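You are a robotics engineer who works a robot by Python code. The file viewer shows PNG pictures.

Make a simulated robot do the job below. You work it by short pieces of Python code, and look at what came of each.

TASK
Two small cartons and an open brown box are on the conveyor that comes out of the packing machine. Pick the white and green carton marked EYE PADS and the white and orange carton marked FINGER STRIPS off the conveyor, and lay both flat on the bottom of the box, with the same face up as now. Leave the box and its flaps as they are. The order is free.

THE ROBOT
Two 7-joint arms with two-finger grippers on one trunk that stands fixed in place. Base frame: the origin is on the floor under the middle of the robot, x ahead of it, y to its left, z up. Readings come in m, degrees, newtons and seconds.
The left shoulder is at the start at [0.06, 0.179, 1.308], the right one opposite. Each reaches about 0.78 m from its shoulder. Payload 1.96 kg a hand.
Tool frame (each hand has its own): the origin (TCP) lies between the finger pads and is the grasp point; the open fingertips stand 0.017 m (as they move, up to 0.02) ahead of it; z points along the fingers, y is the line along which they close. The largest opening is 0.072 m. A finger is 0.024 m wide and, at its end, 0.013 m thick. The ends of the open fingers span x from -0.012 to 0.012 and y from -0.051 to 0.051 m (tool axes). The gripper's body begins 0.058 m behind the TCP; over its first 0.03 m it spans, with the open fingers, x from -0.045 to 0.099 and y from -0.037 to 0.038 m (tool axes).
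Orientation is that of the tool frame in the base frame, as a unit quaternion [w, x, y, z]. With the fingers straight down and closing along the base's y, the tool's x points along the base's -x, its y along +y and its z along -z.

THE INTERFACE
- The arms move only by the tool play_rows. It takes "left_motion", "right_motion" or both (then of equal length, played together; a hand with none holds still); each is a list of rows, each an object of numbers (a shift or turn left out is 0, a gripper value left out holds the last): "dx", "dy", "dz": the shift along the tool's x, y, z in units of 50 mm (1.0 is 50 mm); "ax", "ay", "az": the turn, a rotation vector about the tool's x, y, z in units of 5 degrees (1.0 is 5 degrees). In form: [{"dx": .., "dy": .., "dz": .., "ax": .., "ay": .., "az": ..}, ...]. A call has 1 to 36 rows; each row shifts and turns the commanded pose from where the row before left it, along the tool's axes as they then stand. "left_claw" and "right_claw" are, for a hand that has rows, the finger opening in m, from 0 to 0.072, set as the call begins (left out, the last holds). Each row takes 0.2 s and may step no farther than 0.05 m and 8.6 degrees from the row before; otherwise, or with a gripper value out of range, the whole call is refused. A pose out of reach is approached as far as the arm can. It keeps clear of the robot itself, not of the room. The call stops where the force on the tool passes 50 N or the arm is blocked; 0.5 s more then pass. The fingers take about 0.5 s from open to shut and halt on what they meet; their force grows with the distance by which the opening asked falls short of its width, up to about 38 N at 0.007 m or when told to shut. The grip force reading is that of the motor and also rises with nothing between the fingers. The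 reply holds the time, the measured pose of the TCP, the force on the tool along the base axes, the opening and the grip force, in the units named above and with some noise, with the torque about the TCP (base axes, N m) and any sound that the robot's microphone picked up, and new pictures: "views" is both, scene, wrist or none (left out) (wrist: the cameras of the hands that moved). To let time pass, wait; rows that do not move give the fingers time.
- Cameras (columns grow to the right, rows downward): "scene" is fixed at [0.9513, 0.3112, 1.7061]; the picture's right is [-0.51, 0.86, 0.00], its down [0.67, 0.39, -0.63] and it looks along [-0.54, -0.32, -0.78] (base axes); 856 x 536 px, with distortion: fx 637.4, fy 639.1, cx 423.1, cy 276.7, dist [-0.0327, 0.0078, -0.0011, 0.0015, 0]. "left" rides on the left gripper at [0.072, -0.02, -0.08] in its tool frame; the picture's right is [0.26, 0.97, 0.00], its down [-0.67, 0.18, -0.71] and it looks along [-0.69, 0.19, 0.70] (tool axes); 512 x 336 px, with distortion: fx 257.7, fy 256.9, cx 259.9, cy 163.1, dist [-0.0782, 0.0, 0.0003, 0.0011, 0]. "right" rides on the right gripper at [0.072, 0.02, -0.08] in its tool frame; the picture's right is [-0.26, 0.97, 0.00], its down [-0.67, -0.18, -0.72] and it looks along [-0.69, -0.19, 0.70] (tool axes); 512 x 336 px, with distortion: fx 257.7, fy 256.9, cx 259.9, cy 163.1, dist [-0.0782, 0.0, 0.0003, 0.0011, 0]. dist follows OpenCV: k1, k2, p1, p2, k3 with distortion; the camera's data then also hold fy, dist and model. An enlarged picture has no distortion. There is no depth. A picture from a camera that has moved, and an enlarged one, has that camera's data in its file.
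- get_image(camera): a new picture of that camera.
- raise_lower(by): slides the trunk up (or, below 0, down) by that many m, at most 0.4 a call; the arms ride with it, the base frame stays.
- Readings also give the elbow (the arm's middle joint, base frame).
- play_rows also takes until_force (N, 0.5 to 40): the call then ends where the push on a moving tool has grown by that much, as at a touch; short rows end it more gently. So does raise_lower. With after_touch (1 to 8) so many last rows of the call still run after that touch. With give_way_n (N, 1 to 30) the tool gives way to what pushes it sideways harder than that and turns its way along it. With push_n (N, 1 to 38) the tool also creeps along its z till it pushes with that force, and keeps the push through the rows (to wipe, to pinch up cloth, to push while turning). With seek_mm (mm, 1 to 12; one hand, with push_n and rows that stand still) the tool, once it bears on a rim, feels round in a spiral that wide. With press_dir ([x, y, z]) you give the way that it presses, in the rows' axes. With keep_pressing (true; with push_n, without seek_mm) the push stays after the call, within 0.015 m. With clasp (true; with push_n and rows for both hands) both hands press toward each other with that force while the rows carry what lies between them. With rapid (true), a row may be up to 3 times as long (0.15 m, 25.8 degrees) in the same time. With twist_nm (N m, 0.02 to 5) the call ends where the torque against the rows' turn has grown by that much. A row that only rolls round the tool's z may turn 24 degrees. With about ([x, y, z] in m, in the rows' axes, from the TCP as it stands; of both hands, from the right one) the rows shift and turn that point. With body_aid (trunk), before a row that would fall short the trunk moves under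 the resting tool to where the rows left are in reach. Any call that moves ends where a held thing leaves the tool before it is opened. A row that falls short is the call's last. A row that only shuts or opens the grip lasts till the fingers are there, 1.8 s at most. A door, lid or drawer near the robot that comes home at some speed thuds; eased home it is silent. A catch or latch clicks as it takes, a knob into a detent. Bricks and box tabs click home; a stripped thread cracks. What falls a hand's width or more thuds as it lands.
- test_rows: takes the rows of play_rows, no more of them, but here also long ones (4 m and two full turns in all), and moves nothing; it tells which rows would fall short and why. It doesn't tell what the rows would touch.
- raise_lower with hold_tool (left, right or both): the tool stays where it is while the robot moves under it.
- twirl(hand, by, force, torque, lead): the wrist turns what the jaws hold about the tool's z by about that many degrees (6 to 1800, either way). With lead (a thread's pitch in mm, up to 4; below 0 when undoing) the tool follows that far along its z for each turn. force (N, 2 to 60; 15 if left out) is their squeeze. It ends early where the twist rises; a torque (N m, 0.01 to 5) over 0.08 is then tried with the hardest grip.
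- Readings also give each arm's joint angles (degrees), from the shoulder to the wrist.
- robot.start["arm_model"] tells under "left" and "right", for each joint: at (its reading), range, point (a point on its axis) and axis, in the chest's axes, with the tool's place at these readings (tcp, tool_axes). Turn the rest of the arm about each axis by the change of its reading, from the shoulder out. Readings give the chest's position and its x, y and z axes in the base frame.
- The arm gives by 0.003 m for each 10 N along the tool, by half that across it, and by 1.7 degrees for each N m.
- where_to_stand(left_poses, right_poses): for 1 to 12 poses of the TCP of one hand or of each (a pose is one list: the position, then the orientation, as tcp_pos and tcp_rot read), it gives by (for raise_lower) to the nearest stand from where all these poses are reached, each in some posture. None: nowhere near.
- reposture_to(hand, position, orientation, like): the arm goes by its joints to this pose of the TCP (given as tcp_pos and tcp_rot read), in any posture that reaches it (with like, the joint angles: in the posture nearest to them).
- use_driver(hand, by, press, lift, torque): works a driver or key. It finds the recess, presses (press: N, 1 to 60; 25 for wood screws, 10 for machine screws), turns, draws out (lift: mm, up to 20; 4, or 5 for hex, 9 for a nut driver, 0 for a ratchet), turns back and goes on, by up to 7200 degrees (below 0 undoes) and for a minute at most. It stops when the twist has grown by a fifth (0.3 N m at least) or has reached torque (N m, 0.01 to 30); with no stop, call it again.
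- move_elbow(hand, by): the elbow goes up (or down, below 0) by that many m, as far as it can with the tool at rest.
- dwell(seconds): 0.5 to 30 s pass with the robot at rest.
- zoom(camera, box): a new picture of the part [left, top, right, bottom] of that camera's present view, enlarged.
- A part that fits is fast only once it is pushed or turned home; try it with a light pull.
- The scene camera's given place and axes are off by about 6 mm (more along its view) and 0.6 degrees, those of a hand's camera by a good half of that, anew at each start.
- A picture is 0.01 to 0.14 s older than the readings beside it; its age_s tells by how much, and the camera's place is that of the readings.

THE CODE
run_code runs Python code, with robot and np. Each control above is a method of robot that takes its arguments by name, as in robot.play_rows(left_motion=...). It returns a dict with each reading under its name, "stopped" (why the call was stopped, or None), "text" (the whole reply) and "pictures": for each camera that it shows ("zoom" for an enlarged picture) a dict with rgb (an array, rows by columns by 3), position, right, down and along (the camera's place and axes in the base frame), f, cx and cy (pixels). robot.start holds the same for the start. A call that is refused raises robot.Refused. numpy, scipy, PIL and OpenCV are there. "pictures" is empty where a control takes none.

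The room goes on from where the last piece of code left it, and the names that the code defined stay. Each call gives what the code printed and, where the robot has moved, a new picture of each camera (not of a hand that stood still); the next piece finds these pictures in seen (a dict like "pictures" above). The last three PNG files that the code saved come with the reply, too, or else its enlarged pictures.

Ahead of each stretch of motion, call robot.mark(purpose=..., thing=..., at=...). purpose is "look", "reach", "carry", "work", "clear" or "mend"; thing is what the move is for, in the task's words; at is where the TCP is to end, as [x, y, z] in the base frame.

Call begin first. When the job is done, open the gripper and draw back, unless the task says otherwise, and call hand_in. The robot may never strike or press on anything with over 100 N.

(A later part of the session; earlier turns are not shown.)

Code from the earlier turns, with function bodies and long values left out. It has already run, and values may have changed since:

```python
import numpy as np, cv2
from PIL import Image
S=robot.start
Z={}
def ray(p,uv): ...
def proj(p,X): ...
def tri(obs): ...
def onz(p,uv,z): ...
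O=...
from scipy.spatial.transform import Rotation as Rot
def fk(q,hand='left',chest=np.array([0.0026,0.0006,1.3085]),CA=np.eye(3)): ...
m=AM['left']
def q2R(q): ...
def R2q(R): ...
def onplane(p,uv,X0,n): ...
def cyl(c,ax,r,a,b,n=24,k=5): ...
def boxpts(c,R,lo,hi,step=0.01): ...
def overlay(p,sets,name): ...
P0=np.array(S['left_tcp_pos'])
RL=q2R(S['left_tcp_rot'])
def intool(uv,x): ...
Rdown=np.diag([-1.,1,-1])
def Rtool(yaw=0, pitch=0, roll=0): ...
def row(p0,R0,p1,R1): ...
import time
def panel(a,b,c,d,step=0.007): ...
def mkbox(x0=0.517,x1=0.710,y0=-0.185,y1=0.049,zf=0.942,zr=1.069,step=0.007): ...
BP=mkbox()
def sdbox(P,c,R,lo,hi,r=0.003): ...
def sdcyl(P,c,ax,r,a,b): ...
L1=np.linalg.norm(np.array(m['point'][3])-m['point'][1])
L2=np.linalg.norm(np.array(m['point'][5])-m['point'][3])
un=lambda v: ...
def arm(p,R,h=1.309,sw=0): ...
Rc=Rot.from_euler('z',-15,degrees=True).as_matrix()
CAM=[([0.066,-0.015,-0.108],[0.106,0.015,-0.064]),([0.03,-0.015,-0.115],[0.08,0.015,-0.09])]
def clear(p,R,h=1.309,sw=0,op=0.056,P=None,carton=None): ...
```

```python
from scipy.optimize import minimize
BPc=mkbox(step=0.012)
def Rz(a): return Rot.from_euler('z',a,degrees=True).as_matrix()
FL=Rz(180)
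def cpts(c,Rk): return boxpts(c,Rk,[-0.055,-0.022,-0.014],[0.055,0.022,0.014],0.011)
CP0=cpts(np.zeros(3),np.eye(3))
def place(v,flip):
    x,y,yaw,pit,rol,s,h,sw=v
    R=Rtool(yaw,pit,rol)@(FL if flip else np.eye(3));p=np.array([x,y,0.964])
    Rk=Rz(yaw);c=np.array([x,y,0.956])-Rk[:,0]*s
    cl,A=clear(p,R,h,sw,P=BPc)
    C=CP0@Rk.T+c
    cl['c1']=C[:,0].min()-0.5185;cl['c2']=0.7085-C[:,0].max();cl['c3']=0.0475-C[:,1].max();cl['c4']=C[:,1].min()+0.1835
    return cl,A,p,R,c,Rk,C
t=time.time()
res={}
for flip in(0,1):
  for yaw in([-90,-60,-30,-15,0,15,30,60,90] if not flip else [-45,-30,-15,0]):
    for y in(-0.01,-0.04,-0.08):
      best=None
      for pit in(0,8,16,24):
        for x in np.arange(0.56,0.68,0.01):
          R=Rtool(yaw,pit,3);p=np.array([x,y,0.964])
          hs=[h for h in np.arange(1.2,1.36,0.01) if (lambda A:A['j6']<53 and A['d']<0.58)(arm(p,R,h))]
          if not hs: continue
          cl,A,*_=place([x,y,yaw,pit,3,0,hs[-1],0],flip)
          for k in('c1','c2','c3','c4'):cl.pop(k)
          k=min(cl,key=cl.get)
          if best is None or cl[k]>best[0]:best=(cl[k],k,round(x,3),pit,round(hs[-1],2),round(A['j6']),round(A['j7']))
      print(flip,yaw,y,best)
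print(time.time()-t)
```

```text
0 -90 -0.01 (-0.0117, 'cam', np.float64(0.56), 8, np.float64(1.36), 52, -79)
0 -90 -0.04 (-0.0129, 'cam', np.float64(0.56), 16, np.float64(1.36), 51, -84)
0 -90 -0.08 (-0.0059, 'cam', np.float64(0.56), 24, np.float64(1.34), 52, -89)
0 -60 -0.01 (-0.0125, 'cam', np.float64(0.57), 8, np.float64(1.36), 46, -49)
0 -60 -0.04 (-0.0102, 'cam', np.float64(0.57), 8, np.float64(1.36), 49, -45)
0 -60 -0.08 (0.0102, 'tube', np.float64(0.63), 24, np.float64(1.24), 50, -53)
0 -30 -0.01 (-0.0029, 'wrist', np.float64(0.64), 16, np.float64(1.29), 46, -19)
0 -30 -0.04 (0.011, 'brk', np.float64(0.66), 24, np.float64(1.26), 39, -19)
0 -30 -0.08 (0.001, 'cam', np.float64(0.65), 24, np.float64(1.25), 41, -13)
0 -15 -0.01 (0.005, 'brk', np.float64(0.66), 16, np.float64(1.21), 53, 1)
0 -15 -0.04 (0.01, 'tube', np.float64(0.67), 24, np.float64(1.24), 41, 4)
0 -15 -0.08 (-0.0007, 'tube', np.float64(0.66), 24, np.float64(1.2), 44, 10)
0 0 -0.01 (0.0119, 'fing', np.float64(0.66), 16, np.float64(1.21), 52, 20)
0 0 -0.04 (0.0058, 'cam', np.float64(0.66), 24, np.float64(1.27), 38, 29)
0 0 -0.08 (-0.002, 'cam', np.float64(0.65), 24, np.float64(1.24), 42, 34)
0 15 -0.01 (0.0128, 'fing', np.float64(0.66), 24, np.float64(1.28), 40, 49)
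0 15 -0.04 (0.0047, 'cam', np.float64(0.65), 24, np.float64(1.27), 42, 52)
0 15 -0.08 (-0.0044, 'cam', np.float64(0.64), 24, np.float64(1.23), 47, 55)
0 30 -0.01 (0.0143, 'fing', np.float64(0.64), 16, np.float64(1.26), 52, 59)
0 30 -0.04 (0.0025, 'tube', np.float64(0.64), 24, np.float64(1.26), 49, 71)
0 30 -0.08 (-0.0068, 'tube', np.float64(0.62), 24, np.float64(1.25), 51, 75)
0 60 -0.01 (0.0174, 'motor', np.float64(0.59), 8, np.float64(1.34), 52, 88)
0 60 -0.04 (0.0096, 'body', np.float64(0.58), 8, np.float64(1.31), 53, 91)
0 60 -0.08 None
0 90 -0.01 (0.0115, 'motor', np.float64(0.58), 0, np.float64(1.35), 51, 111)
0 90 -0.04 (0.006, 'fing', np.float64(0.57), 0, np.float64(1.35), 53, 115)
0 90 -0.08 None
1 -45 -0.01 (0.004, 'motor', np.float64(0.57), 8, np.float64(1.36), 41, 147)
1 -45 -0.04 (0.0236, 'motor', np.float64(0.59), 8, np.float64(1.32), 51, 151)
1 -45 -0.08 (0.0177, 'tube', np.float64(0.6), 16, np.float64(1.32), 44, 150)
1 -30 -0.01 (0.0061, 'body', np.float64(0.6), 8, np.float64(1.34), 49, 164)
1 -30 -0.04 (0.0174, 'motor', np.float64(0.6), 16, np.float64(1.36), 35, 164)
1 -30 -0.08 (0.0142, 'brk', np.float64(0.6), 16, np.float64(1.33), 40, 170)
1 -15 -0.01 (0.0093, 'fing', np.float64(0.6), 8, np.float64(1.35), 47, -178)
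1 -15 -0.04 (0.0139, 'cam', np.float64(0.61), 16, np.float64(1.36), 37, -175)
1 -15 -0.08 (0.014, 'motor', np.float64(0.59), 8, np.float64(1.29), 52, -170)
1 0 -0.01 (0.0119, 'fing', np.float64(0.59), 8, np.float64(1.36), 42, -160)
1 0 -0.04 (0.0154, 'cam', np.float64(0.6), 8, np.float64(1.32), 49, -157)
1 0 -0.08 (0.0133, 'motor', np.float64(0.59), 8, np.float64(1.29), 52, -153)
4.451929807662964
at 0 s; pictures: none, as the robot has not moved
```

```python
def place(v):
    x,y,yaw,pit,rol,s,h=v
    R=Rtool(yaw,pit,rol);p=np.array([x,y,0.967])
    Rk=Rz(yaw);c=np.array([x,y,0.956])-Rk[:,0]*s
    cl,A=clearx(p,R,h)
    C=CP0@Rk.T+c
    cl['c1']=C[:,0].min()-0.5185;cl['c2']=0.7085-C[:,0].max();cl['c3']=0.0475-C[:,1].max();cl['c4']=C[:,1].min()+0.1835
    return cl,A,p,R,c,Rk,C
import inspect
def clearx(p,R,h=1.309,sw=0,op=0.054,P=None,carton=None):
    P=BPc if P is None else P
    p=np.array(p,float);A=arm(p,R,h,sw);Wp=A['W'];f=A['f'];ax=A['ax'];z=R[:,2]
    Rf=np.stack([np.cross(ax,f),ax,f],1);Rw=np.stack([np.cross(ax,z),ax,z],1)
    o=max(op/2+0.015,0.037)
    c=dict(tube=sdcyl(P,Wp,f,0.025,0.06,0.22),brk=sdbox(P,Wp,Rf,[-0.026,-0.03,0],[0.026,0.03,0.068],0.006),
      wrist=sdcyl(P,Wp,ax,0.03,-0.036,0.036),w2=sdbox(P,Wp,Rw,[-0.027,-0.032,0.02],[0.027,0.032,0.075],0.006),
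      flange=sdcyl(P,p,z,0.034,-0.118,-0.085),body=sdbox(P,p,R,[-0.022,-0.038,-0.088],[0.022,0.038,-0.056]),
      motor=sdbox(P,p,R,[-0.046,-0.016,-0.095],[-0.02,0.016,-0.056]),fing=sdbox(P,p,R,[-0.012,-o,-0.056],[0.012,o,0.02]),
      cam=min(sdbox(P,p,R@Rc,lo,hi,0.008) for lo,hi in CAM))
    if carton is not None: c['carton']=sdbox(P,carton[0],carton[1],[-0.055,-0.022,-0.014],[0.055,0.022,0.014],0.0)
    return {k:float(v-0.0015) for k,v in c.items()},A
sc=np.array([0.01,0.01,5,5,5,0.01,0.02]*2+[0.01])
cache={}
def pl(v):
    k=tuple(v)
    if k not in cache: cache[k]=place(v)
    return cache[k]
def cons(u,show=False):
    v=u*sc;a=pl(v[:7]);b=pl(v[7:14]);t=v[14]
    g=sdbox(a[6],b[4],b[5],[-0.055,-0.022,-0.03],[0.055,0.022,0.03],0);g2=sdbox(a[6],b[2],b[3],[-0.012,-0.042,-0.056],[0.012,0.042,0.02])
    if show:
        for z in(a,b):print({k:round(x*1000) for k,x in z[0].items()},round(z[1]['j6']),round(z[1]['d'],3),z[4])
        print('gap',g,g2)
    return np.array([(x-t)*100 for x in list(a[0].values())+list(b[0].values())+[g,g2]]+[(51-a[1]['j6'])/5,(51-b[1]['j6'])/5,(0.578-a[1]['d'])*100,(0.578-b[1]['d'])*100])
bd=[(0.55,0.69),(-0.15,0.02),(-100,100),(0,28),(-4,4),(-0.03,0.03),(1.2,1.38)]*2+[(-0.05,0.05)]
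bd=[(a/s,b/s) for (a,b),s in zip(bd,sc)]
t=time.time()
for v0 in([0.62,-0.08,-60,22,0,-0.025,1.26, 0.655,-0.008,10,20,0,0.02,1.26,0],[0.62,-0.08,-60,22,0,-0.025,1.26, 0.6,-0.005,45,8,0,0.0,1.3,0],[0.66,-0.04,-35,22,0,0.0,1.26, 0.57,-0.01,75,4,0,0.015,1.33,0]):
    r=minimize(lambda u:-u[14],np.array(v0)/sc,method='SLSQP',bounds=bd,constraints=dict(type='ineq',fun=cons),options=dict(maxiter=30,eps=0.1));cache.clear()
    print(r.x*sc);cons(r.x,True);print(time.time()-t)
```

```text
[  0.625   -0.0854 -65.5892  23.5435  -1.9764  -0.0252   1.2582   0.667
  -0.012   -1.3945  20.243    1.0691   0.03     1.2266   0.016 ]
{'tube': 16, 'brk': 36, 'wrist': 38, 'w2': 50, 'flange': 50, 'body': 48, 'motor': 65, 'fing': 39, 'cam': 16, 'c1': 74, 'c2': 30, 'c3': 97, 'c4': 16} 45 0.576 [ 0.6354 -0.1083  0.956 ]
{'tube': 16, 'brk': 19, 'wrist': 22, 'w2': 19, 'flange': 23, 'body': 19, 'motor': 18, 'fing': 16, 'cam': 16, 'c1': 63, 'c2': 16, 'c3': 35, 'c4': 149} 47 0.578 [ 0.637  -0.0112  0.956 ]
gap 0.016002392631438656 0.016251243074436355
0.979790210723877
[  0.6333  -0.0799 -62.3596  24.2531  -4.      -0.03     1.2615   0.5963
  -0.0059  57.5025  11.9718   3.1642   0.025    1.2992   0.0163]
{'tube': 16, 'brk': 34, 'wrist': 35, 'w2': 46, 'flange': 53, 'body': 49, 'motor': 58, 'fing': 31, 'cam': 16, 'c1': 84, 'c2': 16, 'c3': 95, 'c4': 18} 41 0.574 [ 0.6472 -0.1064  0.956 ]
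{'tube': 25, 'brk': 20, 'wrist': 34, 'w2': 23, 'flange': 27, 'body': 23, 'motor': 16, 'fing': 20, 'cam': 20, 'c1': 16, 'c2': 78, 'c3': 16, 'c4': 98} 51 0.568 [ 0.5829 -0.027   0.956 ]
gap 0.01628313819838447 0.016282910107632134
2.3048770427703857
[  0.633   -0.0795 -62.2305  23.2406  -4.      -0.03     1.2592   0.5846
  -0.0127  65.5631   5.0277   3.1562   0.0169   1.323    0.0164]
{'tube': 16, 'brk': 36, 'wrist': 38, 'w2': 48, 'flange': 53, 'body': 48, 'motor': 58, 'fing': 31, 'cam': 16, 'c1': 83, 'c2': 16, 'c3': 95, 'c4': 19} 42 0.575 [ 0.6469 -0.106   0.956 ]
{'tube': 29, 'brk': 24, 'wrist': 40, 'w2': 23, 'flange': 23, 'body': 16, 'motor': 16, 'fing': 20, 'cam': 27, 'c1': 16, 'c2': 88, 'c3': 16, 'c4': 96} 51 0.572 [ 0.5777 -0.028   0.956 ]
gap 0.016374574294241745 0.017891436363784027
3.208132028579712
at 0 s; pictures: none, as the robot has not moved
```

```python
for h in(1.309,1.29,1.275):
  b2=list(bd);b2[6]=b2[13]=(h/0.02,h/0.02)
  b2[4]=(-0.4,0.4);b2[5]=(-2.5,2.5);b2[12]=(-2.5,2.5)
  for v0 in([0.62,-0.08,-60,22,0,-0.025,h, 0.655,-0.008,10,20,0,0.02,h,0],[0.62,-0.08,-60,22,0,-0.025,h, 0.6,-0.005,45,8,0,0.0,h,0]):
    r=minimize(lambda u:-u[14],np.array(v0)/sc,method='SLSQP',bounds=b2,constraints=dict(type='ineq',fun=cons),options=dict(maxiter=50,eps=0.1));cache.clear()
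    print(r.x*sc);cons(r.x,True)
```

```text
[  0.618   -0.0873 -67.6334  27.9992  -1.9992  -0.025    1.309    0.6626
  -0.0077  12.1429  26.7814   3.9905   0.025    1.309    0.012 ]
{'tube': 14, 'brk': 23, 'wrist': 24, 'w2': 41, 'flange': 42, 'body': 41, 'motor': 73, 'fing': 45, 'cam': 12, 'c1': 68, 'c2': 40, 'c3': 99, 'c4': 14} 40 0.578 [ 0.6275 -0.1104  0.956 ]
{'tube': 14, 'brk': 20, 'wrist': 26, 'w2': 20, 'flange': 24, 'body': 16, 'motor': 30, 'fing': 12, 'cam': 12, 'c1': 61, 'c2': 12, 'c3': 27, 'c4': 137} 33 0.578 [ 0.6381 -0.0129  0.956 ]
gap 0.012976602557123476 0.02646451866283867
[  0.6184  -0.087  -67.376   28.      -2.      -0.025    1.309    0.5997
  -0.0014  48.7382   9.8694   1.9624   0.025    1.309    0.0119]
{'tube': 14, 'brk': 23, 'wrist': 24, 'w2': 41, 'flange': 42, 'body': 41, 'motor': 73, 'fing': 45, 'cam': 12, 'c1': 68, 'c2': 39, 'c3': 98, 'c4': 14} 40 0.578 [ 0.628 -0.11   0.956]
{'tube': 28, 'brk': 26, 'wrist': 37, 'w2': 26, 'flange': 24, 'body': 16, 'motor': 12, 'fing': 13, 'cam': 12, 'c1': 12, 'c2': 73, 'c3': 12, 'c4': 107} 51 0.572 [ 0.5832 -0.0202  0.956 ]
gap 0.011857747543780016 0.014174090176590593
[  0.626   -0.0879 -64.1257  27.0292  -1.9966  -0.025    1.29     0.6614
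  -0.0089  12.0905  23.7172   4.       0.025    1.29     0.0132]
{'tube': 14, 'brk': 29, 'wrist': 31, 'w2': 46, 'flange': 48, 'body': 47, 'motor': 65, 'fing': 38, 'cam': 13, 'c1': 75, 'c2': 28, 'c3': 99, 'c4': 14} 40 0.578 [ 0.6369 -0.1104  0.956 ]
{'tube': 18, 'brk': 24, 'wrist': 26, 'w2': 20, 'flange': 24, 'body': 17, 'motor': 28, 'fing': 13, 'cam': 13, 'c1': 60, 'c2': 13, 'c3': 29, 'c4': 136} 38 0.578 [ 0.637  -0.0141  0.956 ]
gap 0.013425829043246185 0.020651728972549847
[  0.6263  -0.0875 -64.632   27.404   -2.      -0.025    1.29     0.6001
  -0.0043  50.8114  10.3013   2.4805   0.0246   1.29     0.0143]
{'tube': 14, 'brk': 27, 'wrist': 29, 'w2': 45, 'flange': 48, 'body': 47, 'motor': 65, 'fing': 37, 'cam': 14, 'c1': 75, 'c2': 28, 'c3': 98, 'c4': 14} 40 0.578 [ 0.637  -0.1101  0.956 ]
{'tube': 27, 'brk': 25, 'wrist': 41, 'w2': 29, 'flange': 28, 'body': 19, 'motor': 14, 'fing': 16, 'cam': 14, 'c1': 14, 'c2': 72, 'c3': 14, 'c4': 104} 51 0.568 [ 0.5846 -0.0233  0.956 ]
gap 0.01429825409490773 0.014297844906477886
[  0.6299  -0.0887 -61.6458  26.1283  -2.      -0.025    1.275    0.6606
  -0.0096  11.9104  21.7162   4.       0.025    1.275    0.014 ]
{'tube': 14, 'brk': 34, 'wrist': 36, 'w2': 50, 'flange': 51, 'body': 50, 'motor': 61, 'fing': 34, 'cam': 14, 'c1': 78, 'c2': 21, 'c3': 99, 'c4': 14} 41 0.577 [ 0.6418 -0.1107  0.956 ]
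{'tube': 19, 'brk': 24, 'wrist': 26, 'w2': 21, 'flange': 24, 'body': 17, 'motor': 26, 'fing': 14, 'cam': 14, 'c1': 59, 'c2': 14, 'c3': 29, 'c4': 136} 41 0.578 [ 0.6362 -0.0148  0.956 ]
gap 0.013992686538005186 0.017993104621995028
[  0.6335  -0.0822 -60.2626  25.7019  -2.      -0.025    1.275    0.5947
  -0.0047  57.9555  12.0041   3.0516   0.025    1.275    0.0151]
{'tube': 15, 'brk': 31, 'wrist': 32, 'w2': 45, 'flange': 54, 'body': 48, 'motor': 57, 'fing': 30, 'cam': 15, 'c1': 81, 'c2': 16, 'c3': 93, 'c4': 21} 41 0.578 [ 0.6459 -0.1039  0.956 ]
{'tube': 24, 'brk': 18, 'wrist': 33, 'w2': 22, 'flange': 25, 'body': 21, 'motor': 15, 'fing': 19, 'cam': 20, 'c1': 15, 'c2': 79, 'c3': 15, 'c4': 99} 51 0.561 [ 0.5815 -0.0259  0.956 ]
gap 0.015138682848107543 0.015138656741147439
at 0 s; pictures: none, as the robot has not moved
```

```python
def line2(pa,ea,pb,eb,y):
    N=[];D=[]
    for p,e in((pa,ea),(pb,eb)):
        o,d1=ray(p,e[0]);_,d2=ray(p,e[1]);n=un(np.cross(d1,d2));N.append(n);D.append(n@o)
    return np.linalg.solve(np.array(N+[[0,1,0]]),np.array(D+[y]))
print(line2(Z['s1'],[(375,5),(856,235)],Z['l2'],[(0,25),(512,165)],0.15),line2(Z['s1'],[(347,17),(856,262)],Z['l2'],[(0,42),(512,181)],0.15))
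from scipy.interpolate import BSpline
def spline(C):
    C=np.array(C,float);n=len(C);k=min(3,n-1)
    return BSpline(np.r_[[0]*k,np.linspace(0,1,n-k+1),[1]*k],C,k)
def pose(v): return np.array(v[:3]),Rtool(*v[3:6])
def evalpath(C,rel,h,N=40,op=0.046,P=None):
    out=[]
    for v in spline(C)(np.linspace(0,1,N)):
        p,R=pose(v);ct=None if rel is None else (p+R@rel[0],R@rel[1])
        c,A=clearx(p,R,h,op=op,carton=ct,P=P);out.append((v,c,A))
    return out
def showpath(out):
    for v,c,A in out:
        ks=sorted(c,key=c.get)[:2];print(np.round(v[:3],3),np.round(v[3:]),[(k,round(c[k]*1000)) for k in ks],'j6',round(A['j6']),'j7',round(A['j7']),'d',round(A['d'],3))
s6=np.array([0.01,0.01,0.01,4,3,3])
def optpath(C0,rel,h,need,fixed=(1,1),N=24,op=0.046,it=25):
    C0=np.array(C0,float);a,b=fixed
    def mk(u):
        C=C0.copy();C[a:len(C)-b]=u.reshape(-1,6)*s6;return C
    def cost(u):
        V=spline(mk(u)/s6)(np.linspace(0,1,30));return ((np.diff(V,axis=0)**2).sum()+8*(np.diff(V,2,axis=0)**2).sum())/10
    def con(u):
        o=evalpath(mk(u),rel,h,N,op);r=[]
        for i,(v,c,A) in enumerate(o[1:-1],1):
            nd=need(i/(N-1),v);r+=[(min(c['tube'],c['brk'])-nd)*100,(c['cam']-nd)*100,(min(x for k,x in c.items() if k not in('tube','brk','cam'))-nd)*100,(51-A['j6'])/4,(0.578-A['d'])*100]
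        return np.array(r)
    r=minimize(cost,(C0[a:len(C0)-b]/s6).ravel(),method='SLSQP',constraints=dict(type='ineq',fun=con),options=dict(maxiter=it,eps=0.05))
    return mk(r.x)
gE=[0.6267,0.1937,0.9645,-4,25,0];p,R=pose(gE)
relE=(R.T@(np.array([0.6516,0.192,0.952])-p),R.T@Rz(-4))
eE=[0.628,-0.083,0.968,-63,25,-1]
t=time.time()
CE=optpath([gE,[0.6267,0.1937,1.03,-4,25,0],[0.63,0.17,1.17,-15,25,0],[0.63,0.09,1.25,-35,28,-3],[0.62,-0.03,1.24,-55,30,-5],[0.62,-0.075,1.13,-63,28,-4],[0.628,-0.083,1.02,-63,26,-2],eE],relE,1.275,lambda s,v:np.interp(v[2],[0.97,1.05,1.2],[0.013,0.017,0.025]),fixed=(2,1),it=15)
print(time.time()-t);print(CE);showpath(evalpath(CE,relE,1.275,30))
```

```text
[0.486  0.15   0.9469] [0.5003 0.15   0.947 ]
21.281018018722534
[[  0.6267   0.1937   0.9645  -4.      25.       0.    ]
 [  0.6267   0.1937   1.03    -4.      25.       0.    ]
 [  0.6207   0.1727   1.1372  -7.8638  31.3982   0.9228]
 [  0.62     0.1012   1.2422 -19.7838  31.9275   0.501 ]
 [  0.6206  -0.0096   1.213  -37.9451  26.4034  -1.0293]
 [  0.6242  -0.062    1.1003 -55.8104  22.708    0.3264]
 [  0.6317  -0.0821   1.0144 -62.7538  23.5143  -0.6784]
 [  0.628   -0.083    0.968  -63.      25.      -1.    ]]
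[0.627 0.194 0.964] [-4. 25.  0.] [('wrist', 92), ('brk', 96)] j6 15 j7 -16 d 0.507
[0.626 0.193 0.997] [-4. 25.  0.] [('wrist', 89), ('brk', 96)] j6 17 j7 -15 d 0.498
[0.626 0.19  1.028] [-5. 26.  0.] [('wrist', 89), ('w2', 92)] j6 18 j7 -16 d 0.489
[0.625 0.186 1.057] [-5. 27.  0.] [('body', 84), ('w2', 87)] j6 19 j7 -17 d 0.482
[0.624 0.18  1.084] [-6. 28.  0.] [('body', 76), ('fing', 80)] j6 20 j7 -18 d 0.476
[0.623 0.173 1.109] [-8. 29.  1.] [('body', 69), ('fing', 69)] j6 22 j7 -19 d 0.471
[0.622 0.164 1.132] [-9. 30.  1.] [('fing', 59), ('carton', 64)] j6 23 j7 -21 d 0.469
[0.621 0.155 1.154] [-11.  31.   1.] [('fing', 47), ('carton', 50)] j6 25 j7 -21 d 0.468
[0.621 0.144 1.174] [-13.  31.   1.] [('fing', 34), ('carton', 36)] j6 27 j7 -22 d 0.469
[0.62  0.132 1.191] [-15.  31.   1.] [('carton', 24), ('fing', 27)] j6 29 j7 -22 d 0.472
[0.62  0.118 1.205] [-17.  31.   1.] [('carton', 24), ('fing', 25)] j6 32 j7 -23 d 0.476
[0.62  0.104 1.215] [-19.  31.   0.] [('carton', 29), ('fing', 30)] j6 34 j7 -24 d 0.48
[0.62  0.088 1.222] [-22.  31.   0.] [('carton', 31), ('fing', 37)] j6 36 j7 -24 d 0.486
[0.62  0.072 1.225] [-25.  30.   0.] [('carton', 33), ('fing', 39)] j6 38 j7 -25 d 0.491
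[0.62  0.055 1.225] [-28.  29.  -0.] [('carton', 32), ('fing', 39)] j6 40 j7 -26 d 0.497
[0.62  0.038 1.221] [-30.  29.  -0.] [('carton', 29), ('fing', 35)] j6 41 j7 -27 d 0.503
[0.621 0.021 1.214] [-34.  28.  -0.] [('carton', 25), ('fing', 32)] j6 42 j7 -29 d 0.509
[0.621 0.006 1.204] [-37.  27.  -1.] [('carton', 28), ('fing', 35)] j6 43 j7 -31 d 0.515
[ 0.621 -0.008  1.191] [-40.  26.  -1.] [('carton', 38), ('cam', 43)] j6 44 j7 -33 d 0.52
[ 0.622 -0.02   1.177] [-43.  26.  -0.] [('cam', 34), ('carton', 46)] j6 45 j7 -36 d 0.526
[ 0.622 -0.031  1.16 ] [-46.  25.  -0.] [('cam', 25), ('carton', 42)] j6 45 j7 -38 d 0.531
[ 0.623 -0.041  1.142] [-49.  24.  -0.] [('cam', 22), ('carton', 35)] j6 46 j7 -41 d 0.537
[ 0.624 -0.049  1.122] [-51.  24.  -0.] [('cam', 20), ('carton', 27)] j6 46 j7 -44 d 0.542
[ 0.625 -0.057  1.102] [-54.  24.  -0.] [('cam', 20), ('carton', 20)] j6 46 j7 -46 d 0.548
[ 0.627 -0.064  1.081] [-56.  23.  -0.] [('cam', 19), ('carton', 20)] j6 46 j7 -49 d 0.554
[ 0.628 -0.07   1.059] [-59.  23.  -0.] [('cam', 19), ('carton', 20)] j6 46 j7 -51 d 0.56
[ 0.629 -0.075  1.037] [-60.  24.  -0.] [('cam', 17), ('carton', 21)] j6 46 j7 -53 d 0.566
[ 0.63  -0.079  1.015] [-62.  24.  -1.] [('cam', 14), ('carton', 22)] j6 46 j7 -55 d 0.571
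[ 0.629 -0.082  0.992] [-63.  24.  -1.] [('cam', 16), ('carton', 21)] j6 45 j7 -56 d 0.575
[ 0.628 -0.083  0.968] [-63.  25.  -1.] [('cam', 15), ('tube', 17)] j6 44 j7 -58 d 0.578
at 0 s; pictures: none, as the robot has not moved
```

```python
cmd=[P0.copy(),RL.copy()];last=S
def mkrows(C,v=0.16,w=35,nmin=3):
    sp=spline(C);u=np.linspace(0,1,400);V=sp(u)
    dt=np.sqrt((np.linalg.norm(np.diff(V[:,:3],axis=0),axis=1)/v)**2+(np.linalg.norm(np.diff(V[:,3:],axis=0),axis=1)/w)**2)
    T=np.r_[0,np.cumsum(dt)];n=int(min(36,max(nmin,np.ceil(T[-1]/0.2)+3)))
    k=np.arange(n)+0.5;wgt=np.minimum(1,np.minimum(k/2.5,(n-k)/3.5));s=np.cumsum(wgt)/wgt.sum()
    p,R=cmd;rows=[]
    for x in sp(np.interp(s*T[-1],T,u)):
        p1,R1=pose(x);rows.append(row(p,R,p1,R1));p,R=p1,R1
    return rows,p,R
def ypr(R):
    y,r,p=Rot.from_matrix(R@Rdown).as_euler('ZXY',degrees=True);return np.array([y,-p,-r])
def cur(): return list(np.r_[cmd[0],ypr(cmd[1])])
def rep(r):
    global last;last=r
    print('stopped',r['stopped'],'t',r['time_s'],'pos',r['left_tcp_pos'],'ypr',ypr(q2R(r['left_tcp_rot'])).round(1),'F',r['left_wrist_force'],'T',r['left_torque'],'w',r['left_gripper_width'],r['left_finger_force'])
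    print(' q',r['left_joint angles'],'elbow',r['left_elbow'],'chest',r['chest position'],'right',r['right_tcp_pos'])
    for k in r:
        if k not in S: print(' ',k,r[k])
def go(C,v=0.16,w=35,**kw):
    rows,p,R=mkrows(C,v,w);t=robot.test_rows(left_motion=rows)['text']
    if 'every row' not in t: print('NOT MOVED',t);return None
    r=robot.play_rows(left_motion=rows,**kw);cmd[:]=[p,R]
    if r['stopped']: cmd[:]=[np.array(r['left_tcp_pos']),q2R(r['left_tcp_rot'])]
    print(len(rows),'rows');rep(r);return r
preE=[0.612,0.1947,1.02,-4,25,0]
robot.mark(purpose='reach',thing='white and green carton marked EYE PADS',at=preE[:3])
r=go([cur(),[0.49,0.245,1.14,-1,8,0],[0.59,0.197,1.08,-4,22,0],preE])
```

```text
12 rows
stopped None t 3.8 pos [0.6106, 0.1953, 1.021] ypr [-4.  24.9  0.2] F [-0.1, -0.2, 0.0] T [0.0, -0.02, 0.01] w 0.0718 0.0
 q [5.1, 59.2, 3.3, 82.6, 2.6, 13.5, -10.5] elbow [0.3082, 0.1977, 1.4172] chest [0.0022, 0.0011, 1.3075] right [0.3315, -0.0809, 1.2351]
  left joints allow a turn about the tool's z of [210.0, -230.0]
at 4 s; pictures: scene, left
```

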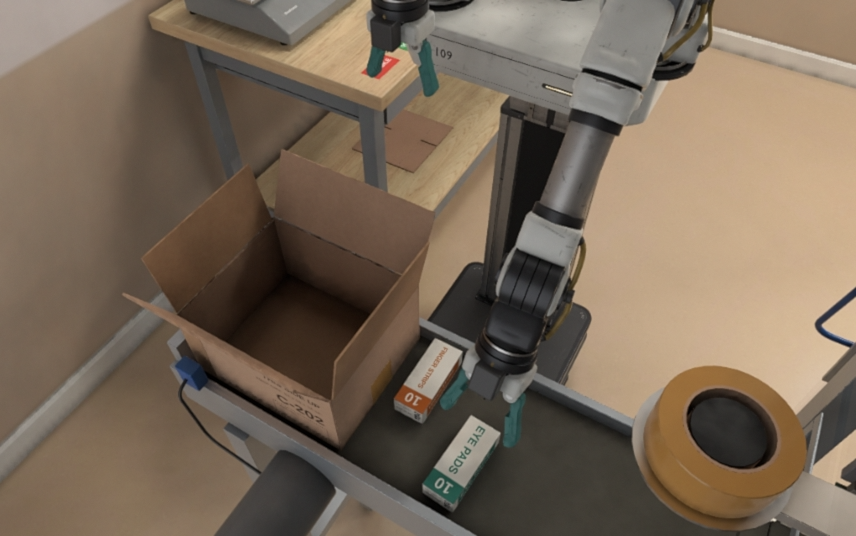

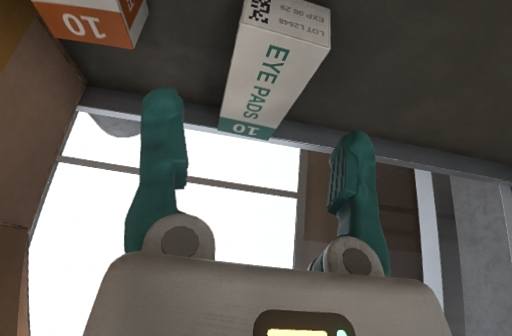

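```python
Z['L2']=seen['left'];Z['S2']=seen['scene']
Z['l3']=robot.zoom(camera='left',box=[170,0,370,150])['pictures']['zoom']
Z['l4']=robot.zoom(camera='left',box=[0,0,200,260])['pictures']['zoom']
Z['R2']=robot.get_image(camera='right')['pictures']['right']
def big(k,n): Image.fromarray(Z[k]['rgb']).resize((Z[k]['rgb'].shape[1]*2,Z[k]['rgb'].shape[0]*2),Image.LANCZOS).save(n)
big('l3','o1.png');big('l4','o2.png');big('R2','o3.png')
```

```text
at 4 s; pictures: o1.png, o2.png, o3.png
```

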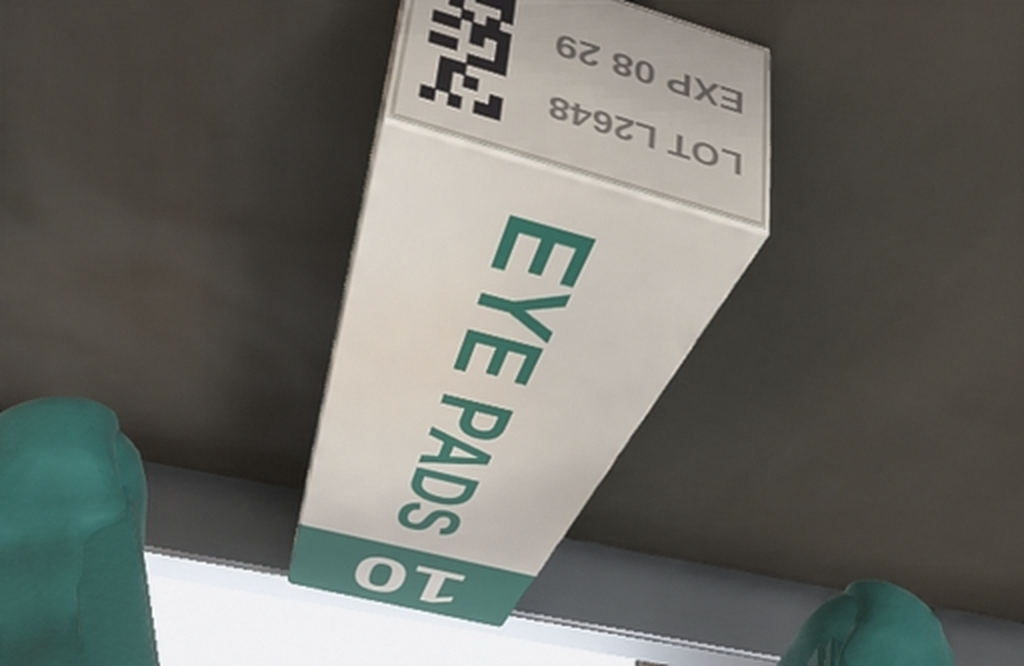

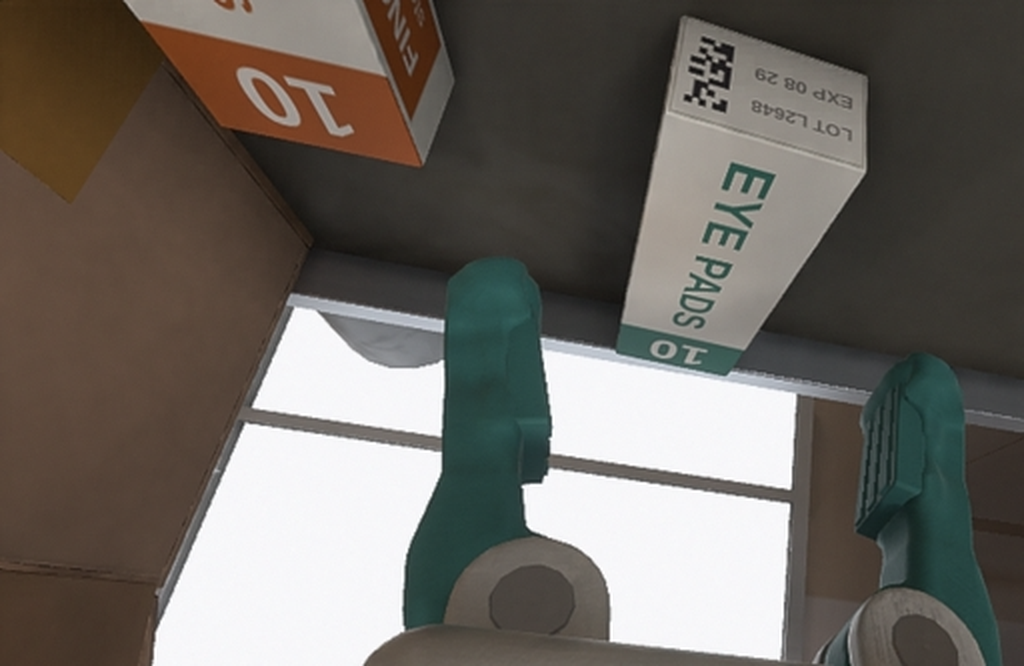

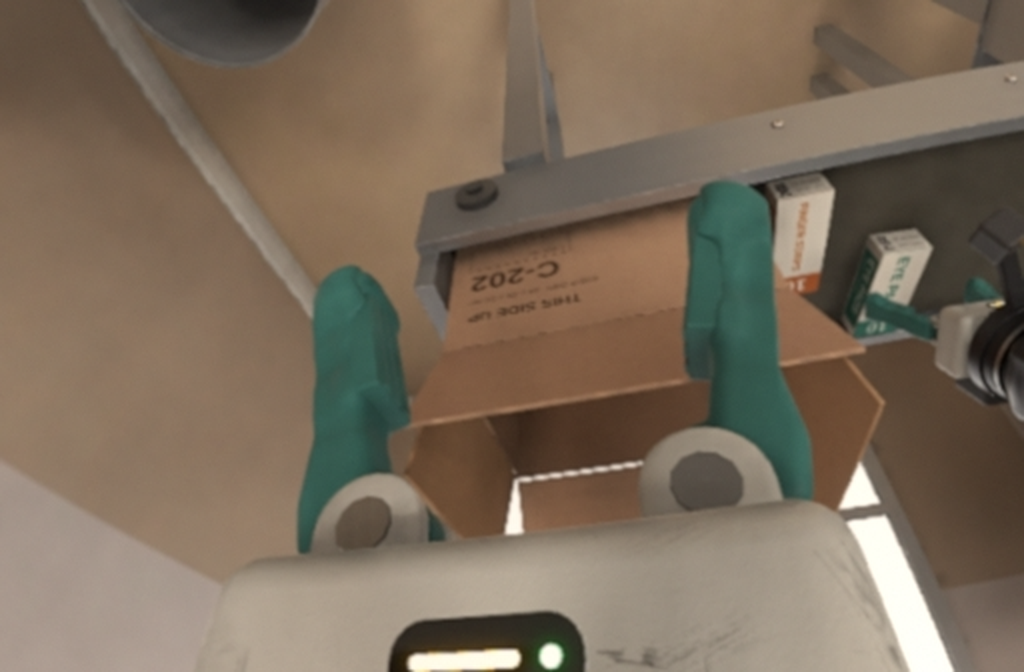

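```python
from scipy.optimize import least_squares
Z['r3']=robot.zoom(camera='right',box=[440,90,512,210])['pictures']['zoom']
def wire(p,boxes,name,scale=2,pts=None):
    im=np.array(Image.fromarray(p['rgb']).resize((p['rgb'].shape[1]*scale,p['rgb'].shape[0]*scale),Image.LANCZOS))
    import itertools
    for c,R,lo,hi in boxes:
        I=list(itertools.product((0,1),repeat=3));X=np.array([[(lo,hi)[i[k]][k] for k in range(3)] for i in I])@R.T+c;U=proj(p,X)*scale
        for a in range(8):
            for b in range(a):
                if sum(abs(np.array(I[a])-I[b]))==1: cv2.line(im,tuple(int(x) for x in U[a]),tuple(int(x) for x in U[b]),(0,255,255),1,cv2.LINE_AA)
    if pts is not None:
        for u in proj(p,pts)*scale: cv2.circle(im,(int(u[0]),int(u[1])),3,(255,0,0),-1)
    Image.fromarray(im).save(name)
p=np.array(last['left_tcp_pos']);R=q2R(last['left_tcp_rot'])
wire(Z['r3'],[(p,R@Rc,lo,hi) for lo,hi in CAM]+[(p,R,[-0.022,-0.038,-0.088],[0.022,0.038,-0.056])],'o1.png',pts=np.array([p+R@[0,-0.044,0.018],p+R@[0,0.044,0.018],Z['L2']['position']]))
h2=lambda u,v:(u/2,v/2)
O['EA'].update(l3=h2(386,120));O['EB'].update(l3=h2(769,235));O['EC'].update(l3=h2(503,626));O['ED'].update(l3=h2(288,582))
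O['EAb']=dict(l4=h2(683,15),r1=(271,144));O['EBb']=dict(l3=h2(770,48),r1=(342,134));O['ECb']=dict(s1=(433,515))
O['FC'].update(l4=h2(422,167));O['FD'].update(l4=h2(219,125));O['FCb'].update(l4=h2(455,80))
O['boxFarLeftBot'].update(l4=h2(314,241));O['boxFarLeftRim']=dict(l4=h2(158,584),s2=(512,426),b=(647,272))
def bundle():
    names=[k for k in O if len(O[k])>1]
    X0=np.array([tri([(Z[c],uv) for c,uv in O[k].items()])[0] for k in names])
    def adj(c,e):
        p=dict(Z[c]);i='slr'.index(c[0].lower()) if c[0].lower() in 'slr' else 0;e=e[6*i:6*i+6]
        M=np.stack([p['right'],p['down'],p['along']],1);p['position']=p['position']+M@e[:3];M=M@Rot.from_rotvec(e[3:]).as_matrix()
        p['right'],p['down'],p['along']=M.T;return p
    sig=np.array([0.0035,0.0035,0.005]+[0.006]*3+([0.002,0.002,0.003]+[0.0035]*3)*2)
    def f(u):
        e=u[:18];X=u[18:].reshape(-1,3);r=list(e/sig);A={c:adj(c,e) for c in {c for k in names for c in O[k]}}
        for k,x in zip(names,X):
            for c,uv in O[k].items(): r+=list((proj(A[c],x)[0]-uv)/1.5)
        return r
    s=least_squares(f,np.r_[np.zeros(18),X0.ravel()],x_scale=0.003)
    print(s.x[:18].reshape(3,6),np.sqrt(np.mean(s.fun**2)))
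    return dict(zip(names,s.x[18:].reshape(-1,3))),lambda c:adj(c,s.x[:18])
X,ADJ=bundle()
for k in X:print(k,X[k])
```

```text
[[ 0.0015 -0.001   0.0031 -0.0005  0.0025  0.0025]
 [-0.0002 -0.0015  0.0024  0.0014 -0.0019 -0.0002]
 [ 0.0002  0.0005 -0.0026  0.0005  0.001   0.0016]] 0.38072216559128946
FA [0.5159 0.0789 0.9663]
FB [0.5161 0.1225 0.9666]
FC [0.6243 0.1227 0.9681]
FD [0.6243 0.0789 0.968 ]
FCb [0.6249 0.1221 0.9396]
FBb [0.5162 0.1225 0.9391]
FAb [0.5161 0.0786 0.9393]
EA [0.5951 0.1766 0.9673]
EB [0.598  0.2192 0.9678]
EC [0.7055 0.2111 0.968 ]
ED [0.703  0.1683 0.9684]
boxFarLeftBot [0.7085 0.0512 0.9425]
boxNearLeftBot [0.5116 0.0516 0.9424]
nearflapL [0.4713 0.0498 1.1573]
nearflapR [ 0.4724 -0.1816  1.1573]
leftflapNear [0.5162 0.0691 1.1592]
EAb [0.5945 0.1764 0.9401]
EBb [0.5967 0.2184 0.9412]
boxFarLeftRim [0.7059 0.0512 1.0662]
at 4 s; pictures: o1.png
```

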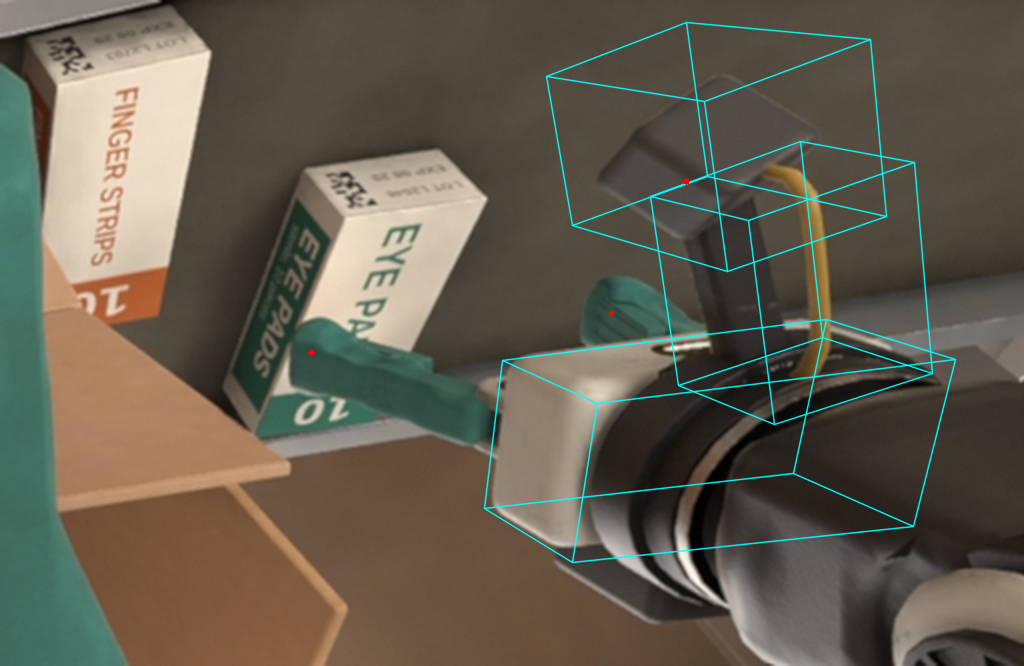

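```python
Rcam=R.T@np.stack([Z['L2']['right'],Z['L2']['down'],Z['L2']['along']],1);pcam=np.array([0.072,-0.02,-0.08])
CB=([-0.014,-0.014,-0.025],[0.014,0.014,0.0]);MB=([0.02,-0.008,-0.113],[0.085,0.008,-0.078])
wire(ADJ('r3'),[(p+R@pcam,R@Rcam,*CB),(p,R@Rc,*MB)],'o1.png')
def clearx(p,R,h=1.309,sw=0,op=0.054,P=None,carton=None):
    P=BPc if P is None else P
    p=np.array(p,float);A=arm(p,R,h,sw);Wp=A['W'];f=A['f'];ax=A['ax'];z=R[:,2]
    Rf=np.stack([np.cross(ax,f),ax,f],1);Rw=np.stack([np.cross(ax,z),ax,z],1)
    o=max(op/2+0.015,0.037)
    c=dict(tube=sdcyl(P,Wp,f,0.025,0.06,0.22),brk=sdbox(P,Wp,Rf,[-0.026,-0.03,0],[0.026,0.03,0.068],0.006),
      wrist=sdcyl(P,Wp,ax,0.03,-0.036,0.036),w2=sdbox(P,Wp,Rw,[-0.027,-0.032,0.02],[0.027,0.032,0.075],0.006),
      flange=sdcyl(P,p,z,0.034,-0.118,-0.085),body=sdbox(P,p,R,[-0.022,-0.038,-0.088],[0.022,0.038,-0.056]),
      motor=sdbox(P,p,R,[-0.046,-0.016,-0.095],[-0.02,0.016,-0.056]),fing=sdbox(P,p,R,[-0.012,-o,-0.056],[0.012,o,0.02]),
      cam=min(sdbox(P,p+R@pcam,R@Rcam,*CB),sdbox(P,p,R@Rc,*MB)))
    if carton is not None: c['carton']=sdbox(P,carton[0],carton[1],[-0.055,-0.022,-0.014],[0.055,0.022,0.014],0.0)
    return {k:float(v-0.0015) for k,v in c.items()},A
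BX=dict(x0=0.5145,x1=0.7065,y0=-0.183,y1=0.0505,zf=0.943,zr=1.068)
BPc=mkbox(step=0.012,**BX);BP=mkbox(step=0.005,**BX)
def place(v):
    x,y,yaw,pit,rol,s,h=v
    R=Rtool(yaw,pit,rol);p=np.array([x,y,0.968])
    Rk=Rz(yaw);c=np.array([x,y,0.957])-Rk[:,0]*s
    cl,A=clearx(p,R,h)
    C=CP0@Rk.T+c
    cl['c1']=C[:,0].min()-BX['x0']-0.0015;cl['c2']=BX['x1']-0.0015-C[:,0].max();cl['c3']=BX['y1']-0.0015-C[:,1].max();cl['c4']=C[:,1].min()-BX['y0']-0.0015
    return cl,A,p,R,c,Rk,C
for h in(1.309,1.29,1.275):
  b2=list(bd);b2[6]=b2[13]=(h/0.02,h/0.02)
  b2[4]=(-0.4,0.4);b2[5]=(-2.5,2.5);b2[12]=(-2.5,2.5)
  for v0 in([0.62,-0.08,-60,22,0,-0.025,h, 0.655,-0.008,10,20,0,0.02,h,0],[0.62,-0.08,-60,22,0,-0.025,h, 0.6,-0.005,45,8,0,0.0,h,0]):
    r=minimize(lambda u:-u[14],np.array(v0)/sc,method='SLSQP',bounds=b2,constraints=dict(type='ineq',fun=cons),options=dict(maxiter=50,eps=0.1));cache.clear()
    print(r.x*sc);cons(r.x,True)
overlay(ADJ('s2'),[mkbox(step=0.5,**BX)],'o2.png')
wire(ADJ('s2'),[(np.zeros(3),np.eye(3),[BX['x0'],BX['y0'],BX['zf']],[BX['x1'],BX['y1'],BX['zr']])],'o2.png',pts=mkbox(step=0.5,**BX))
```

```text
[  0.6181  -0.0868 -65.8886  27.967   -1.0695  -0.0213   1.309    0.6589
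  -0.009   -0.0365  24.8143  -0.4617   0.025    1.309    0.0161]
{'tube': 18, 'brk': 25, 'wrist': 26, 'w2': 43, 'flange': 45, 'body': 43, 'motor': 69, 'fing': 42, 'cam': 16, 'c1': 68, 'c2': 36, 'c3': 96, 'c4': 16} 40 0.578 [ 0.6268 -0.1063  0.957 ]
{'tube': 21, 'brk': 25, 'wrist': 25, 'w2': 20, 'flange': 25, 'body': 20, 'motor': 29, 'fing': 16, 'cam': 16, 'c1': 63, 'c2': 16, 'c3': 36, 'c4': 150} 35 0.578 [ 0.6339 -0.009   0.957 ]
gap 0.01605630767262519 0.016060757438260954
[  0.6297  -0.0815 -58.6968  28.      -2.      -0.025    1.309    0.5924
  -0.003   57.5821  11.8474   3.0256   0.025    1.309    0.0149]
{'tube': 17, 'brk': 28, 'wrist': 28, 'w2': 44, 'flange': 49, 'body': 49, 'motor': 58, 'fing': 31, 'cam': 15, 'c1': 79, 'c2': 15, 'c3': 93, 'c4': 20} 36 0.578 [ 0.6427 -0.1029  0.957 ]
{'tube': 28, 'brk': 21, 'wrist': 34, 'w2': 23, 'flange': 26, 'body': 21, 'motor': 15, 'fing': 19, 'cam': 23, 'c1': 15, 'c2': 78, 'c3': 15, 'c4': 99} 49 0.566 [ 0.579  -0.0242  0.957 ]
gap 0.014930952971753772 0.014930937625944038
[  0.6223  -0.0935 -63.0174  26.3218  -1.1653  -0.0143   1.29     0.6585
  -0.0094  -0.6757  22.3344  -0.4036   0.025    1.29     0.0163]
{'tube': 17, 'brk': 33, 'wrist': 40, 'w2': 52, 'flange': 48, 'body': 46, 'motor': 64, 'fing': 38, 'cam': 16, 'c1': 68, 'c2': 32, 'c3': 96, 'c4': 16} 41 0.578 [ 0.6287 -0.1062  0.957 ]
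{'tube': 23, 'brk': 24, 'wrist': 25, 'w2': 21, 'flange': 25, 'body': 20, 'motor': 26, 'fing': 16, 'cam': 16, 'c1': 62, 'c2': 16, 'c3': 35, 'c4': 150} 39 0.578 [ 0.6335 -0.0091  0.957 ]
gap 0.016282144890588594 0.016292316941974843
[  0.6316  -0.0844 -61.8384  28.      -2.      -0.025    1.29     0.5957
  -0.0044  55.4948  11.8181   4.       0.025    1.29     0.0162]
{'tube': 17, 'brk': 27, 'wrist': 28, 'w2': 44, 'flange': 53, 'body': 47, 'motor': 56, 'fing': 28, 'cam': 22, 'c1': 82, 'c2': 16, 'c3': 97, 'c4': 16} 39 0.578 [ 0.6434 -0.1064  0.957 ]
{'tube': 28, 'brk': 20, 'wrist': 34, 'w2': 24, 'flange': 27, 'body': 23, 'motor': 16, 'fing': 19, 'cam': 22, 'c1': 16, 'c2': 74, 'c3': 16, 'c4': 99} 48 0.561 [ 0.5815 -0.025   0.957 ]
gap 0.016208968930005986 0.01620903655485029
[  0.6207  -0.095  -63.4661  26.3972   0.8859  -0.0123   1.275    0.6576
  -0.0099  -2.3423  20.5833  -0.9245   0.025    1.275    0.0165]
{'tube': 17, 'brk': 36, 'wrist': 38, 'w2': 53, 'flange': 49, 'body': 47, 'motor': 63, 'fing': 40, 'cam': 16, 'c1': 66, 'c2': 35, 'c3': 96, 'c4': 17} 44 0.578 [ 0.6262 -0.106   0.957 ]
{'tube': 24, 'brk': 25, 'wrist': 26, 'w2': 22, 'flange': 25, 'body': 20, 'motor': 25, 'fing': 17, 'cam': 17, 'c1': 61, 'c2': 17, 'c3': 34, 'c4': 148} 42 0.578 [ 0.6326 -0.0088  0.957 ]
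gap 0.016512022500010055 0.016511480866237594
[  0.6332  -0.0833 -63.7783  27.7975  -2.      -0.025    1.275    0.5808
  -0.014   66.2389   2.6321   3.0359   0.0142   1.275    0.0168]
{'tube': 17, 'brk': 25, 'wrist': 26, 'w2': 42, 'flange': 54, 'body': 44, 'motor': 55, 'fing': 27, 'cam': 23, 'c1': 84, 'c2': 17, 'c3': 96, 'c4': 17} 41 0.577 [ 0.6442 -0.1057  0.957 ]
{'tube': 32, 'brk': 28, 'wrist': 37, 'w2': 26, 'flange': 24, 'body': 17, 'motor': 17, 'fing': 19, 'cam': 31, 'c1': 17, 'c2': 88, 'c3': 17, 'c4': 95} 51 0.557 [ 0.575 -0.027  0.957]
gap 0.01675286320239263 0.016752867453160476
at 4 s; pictures: o1.png, o2.png
```

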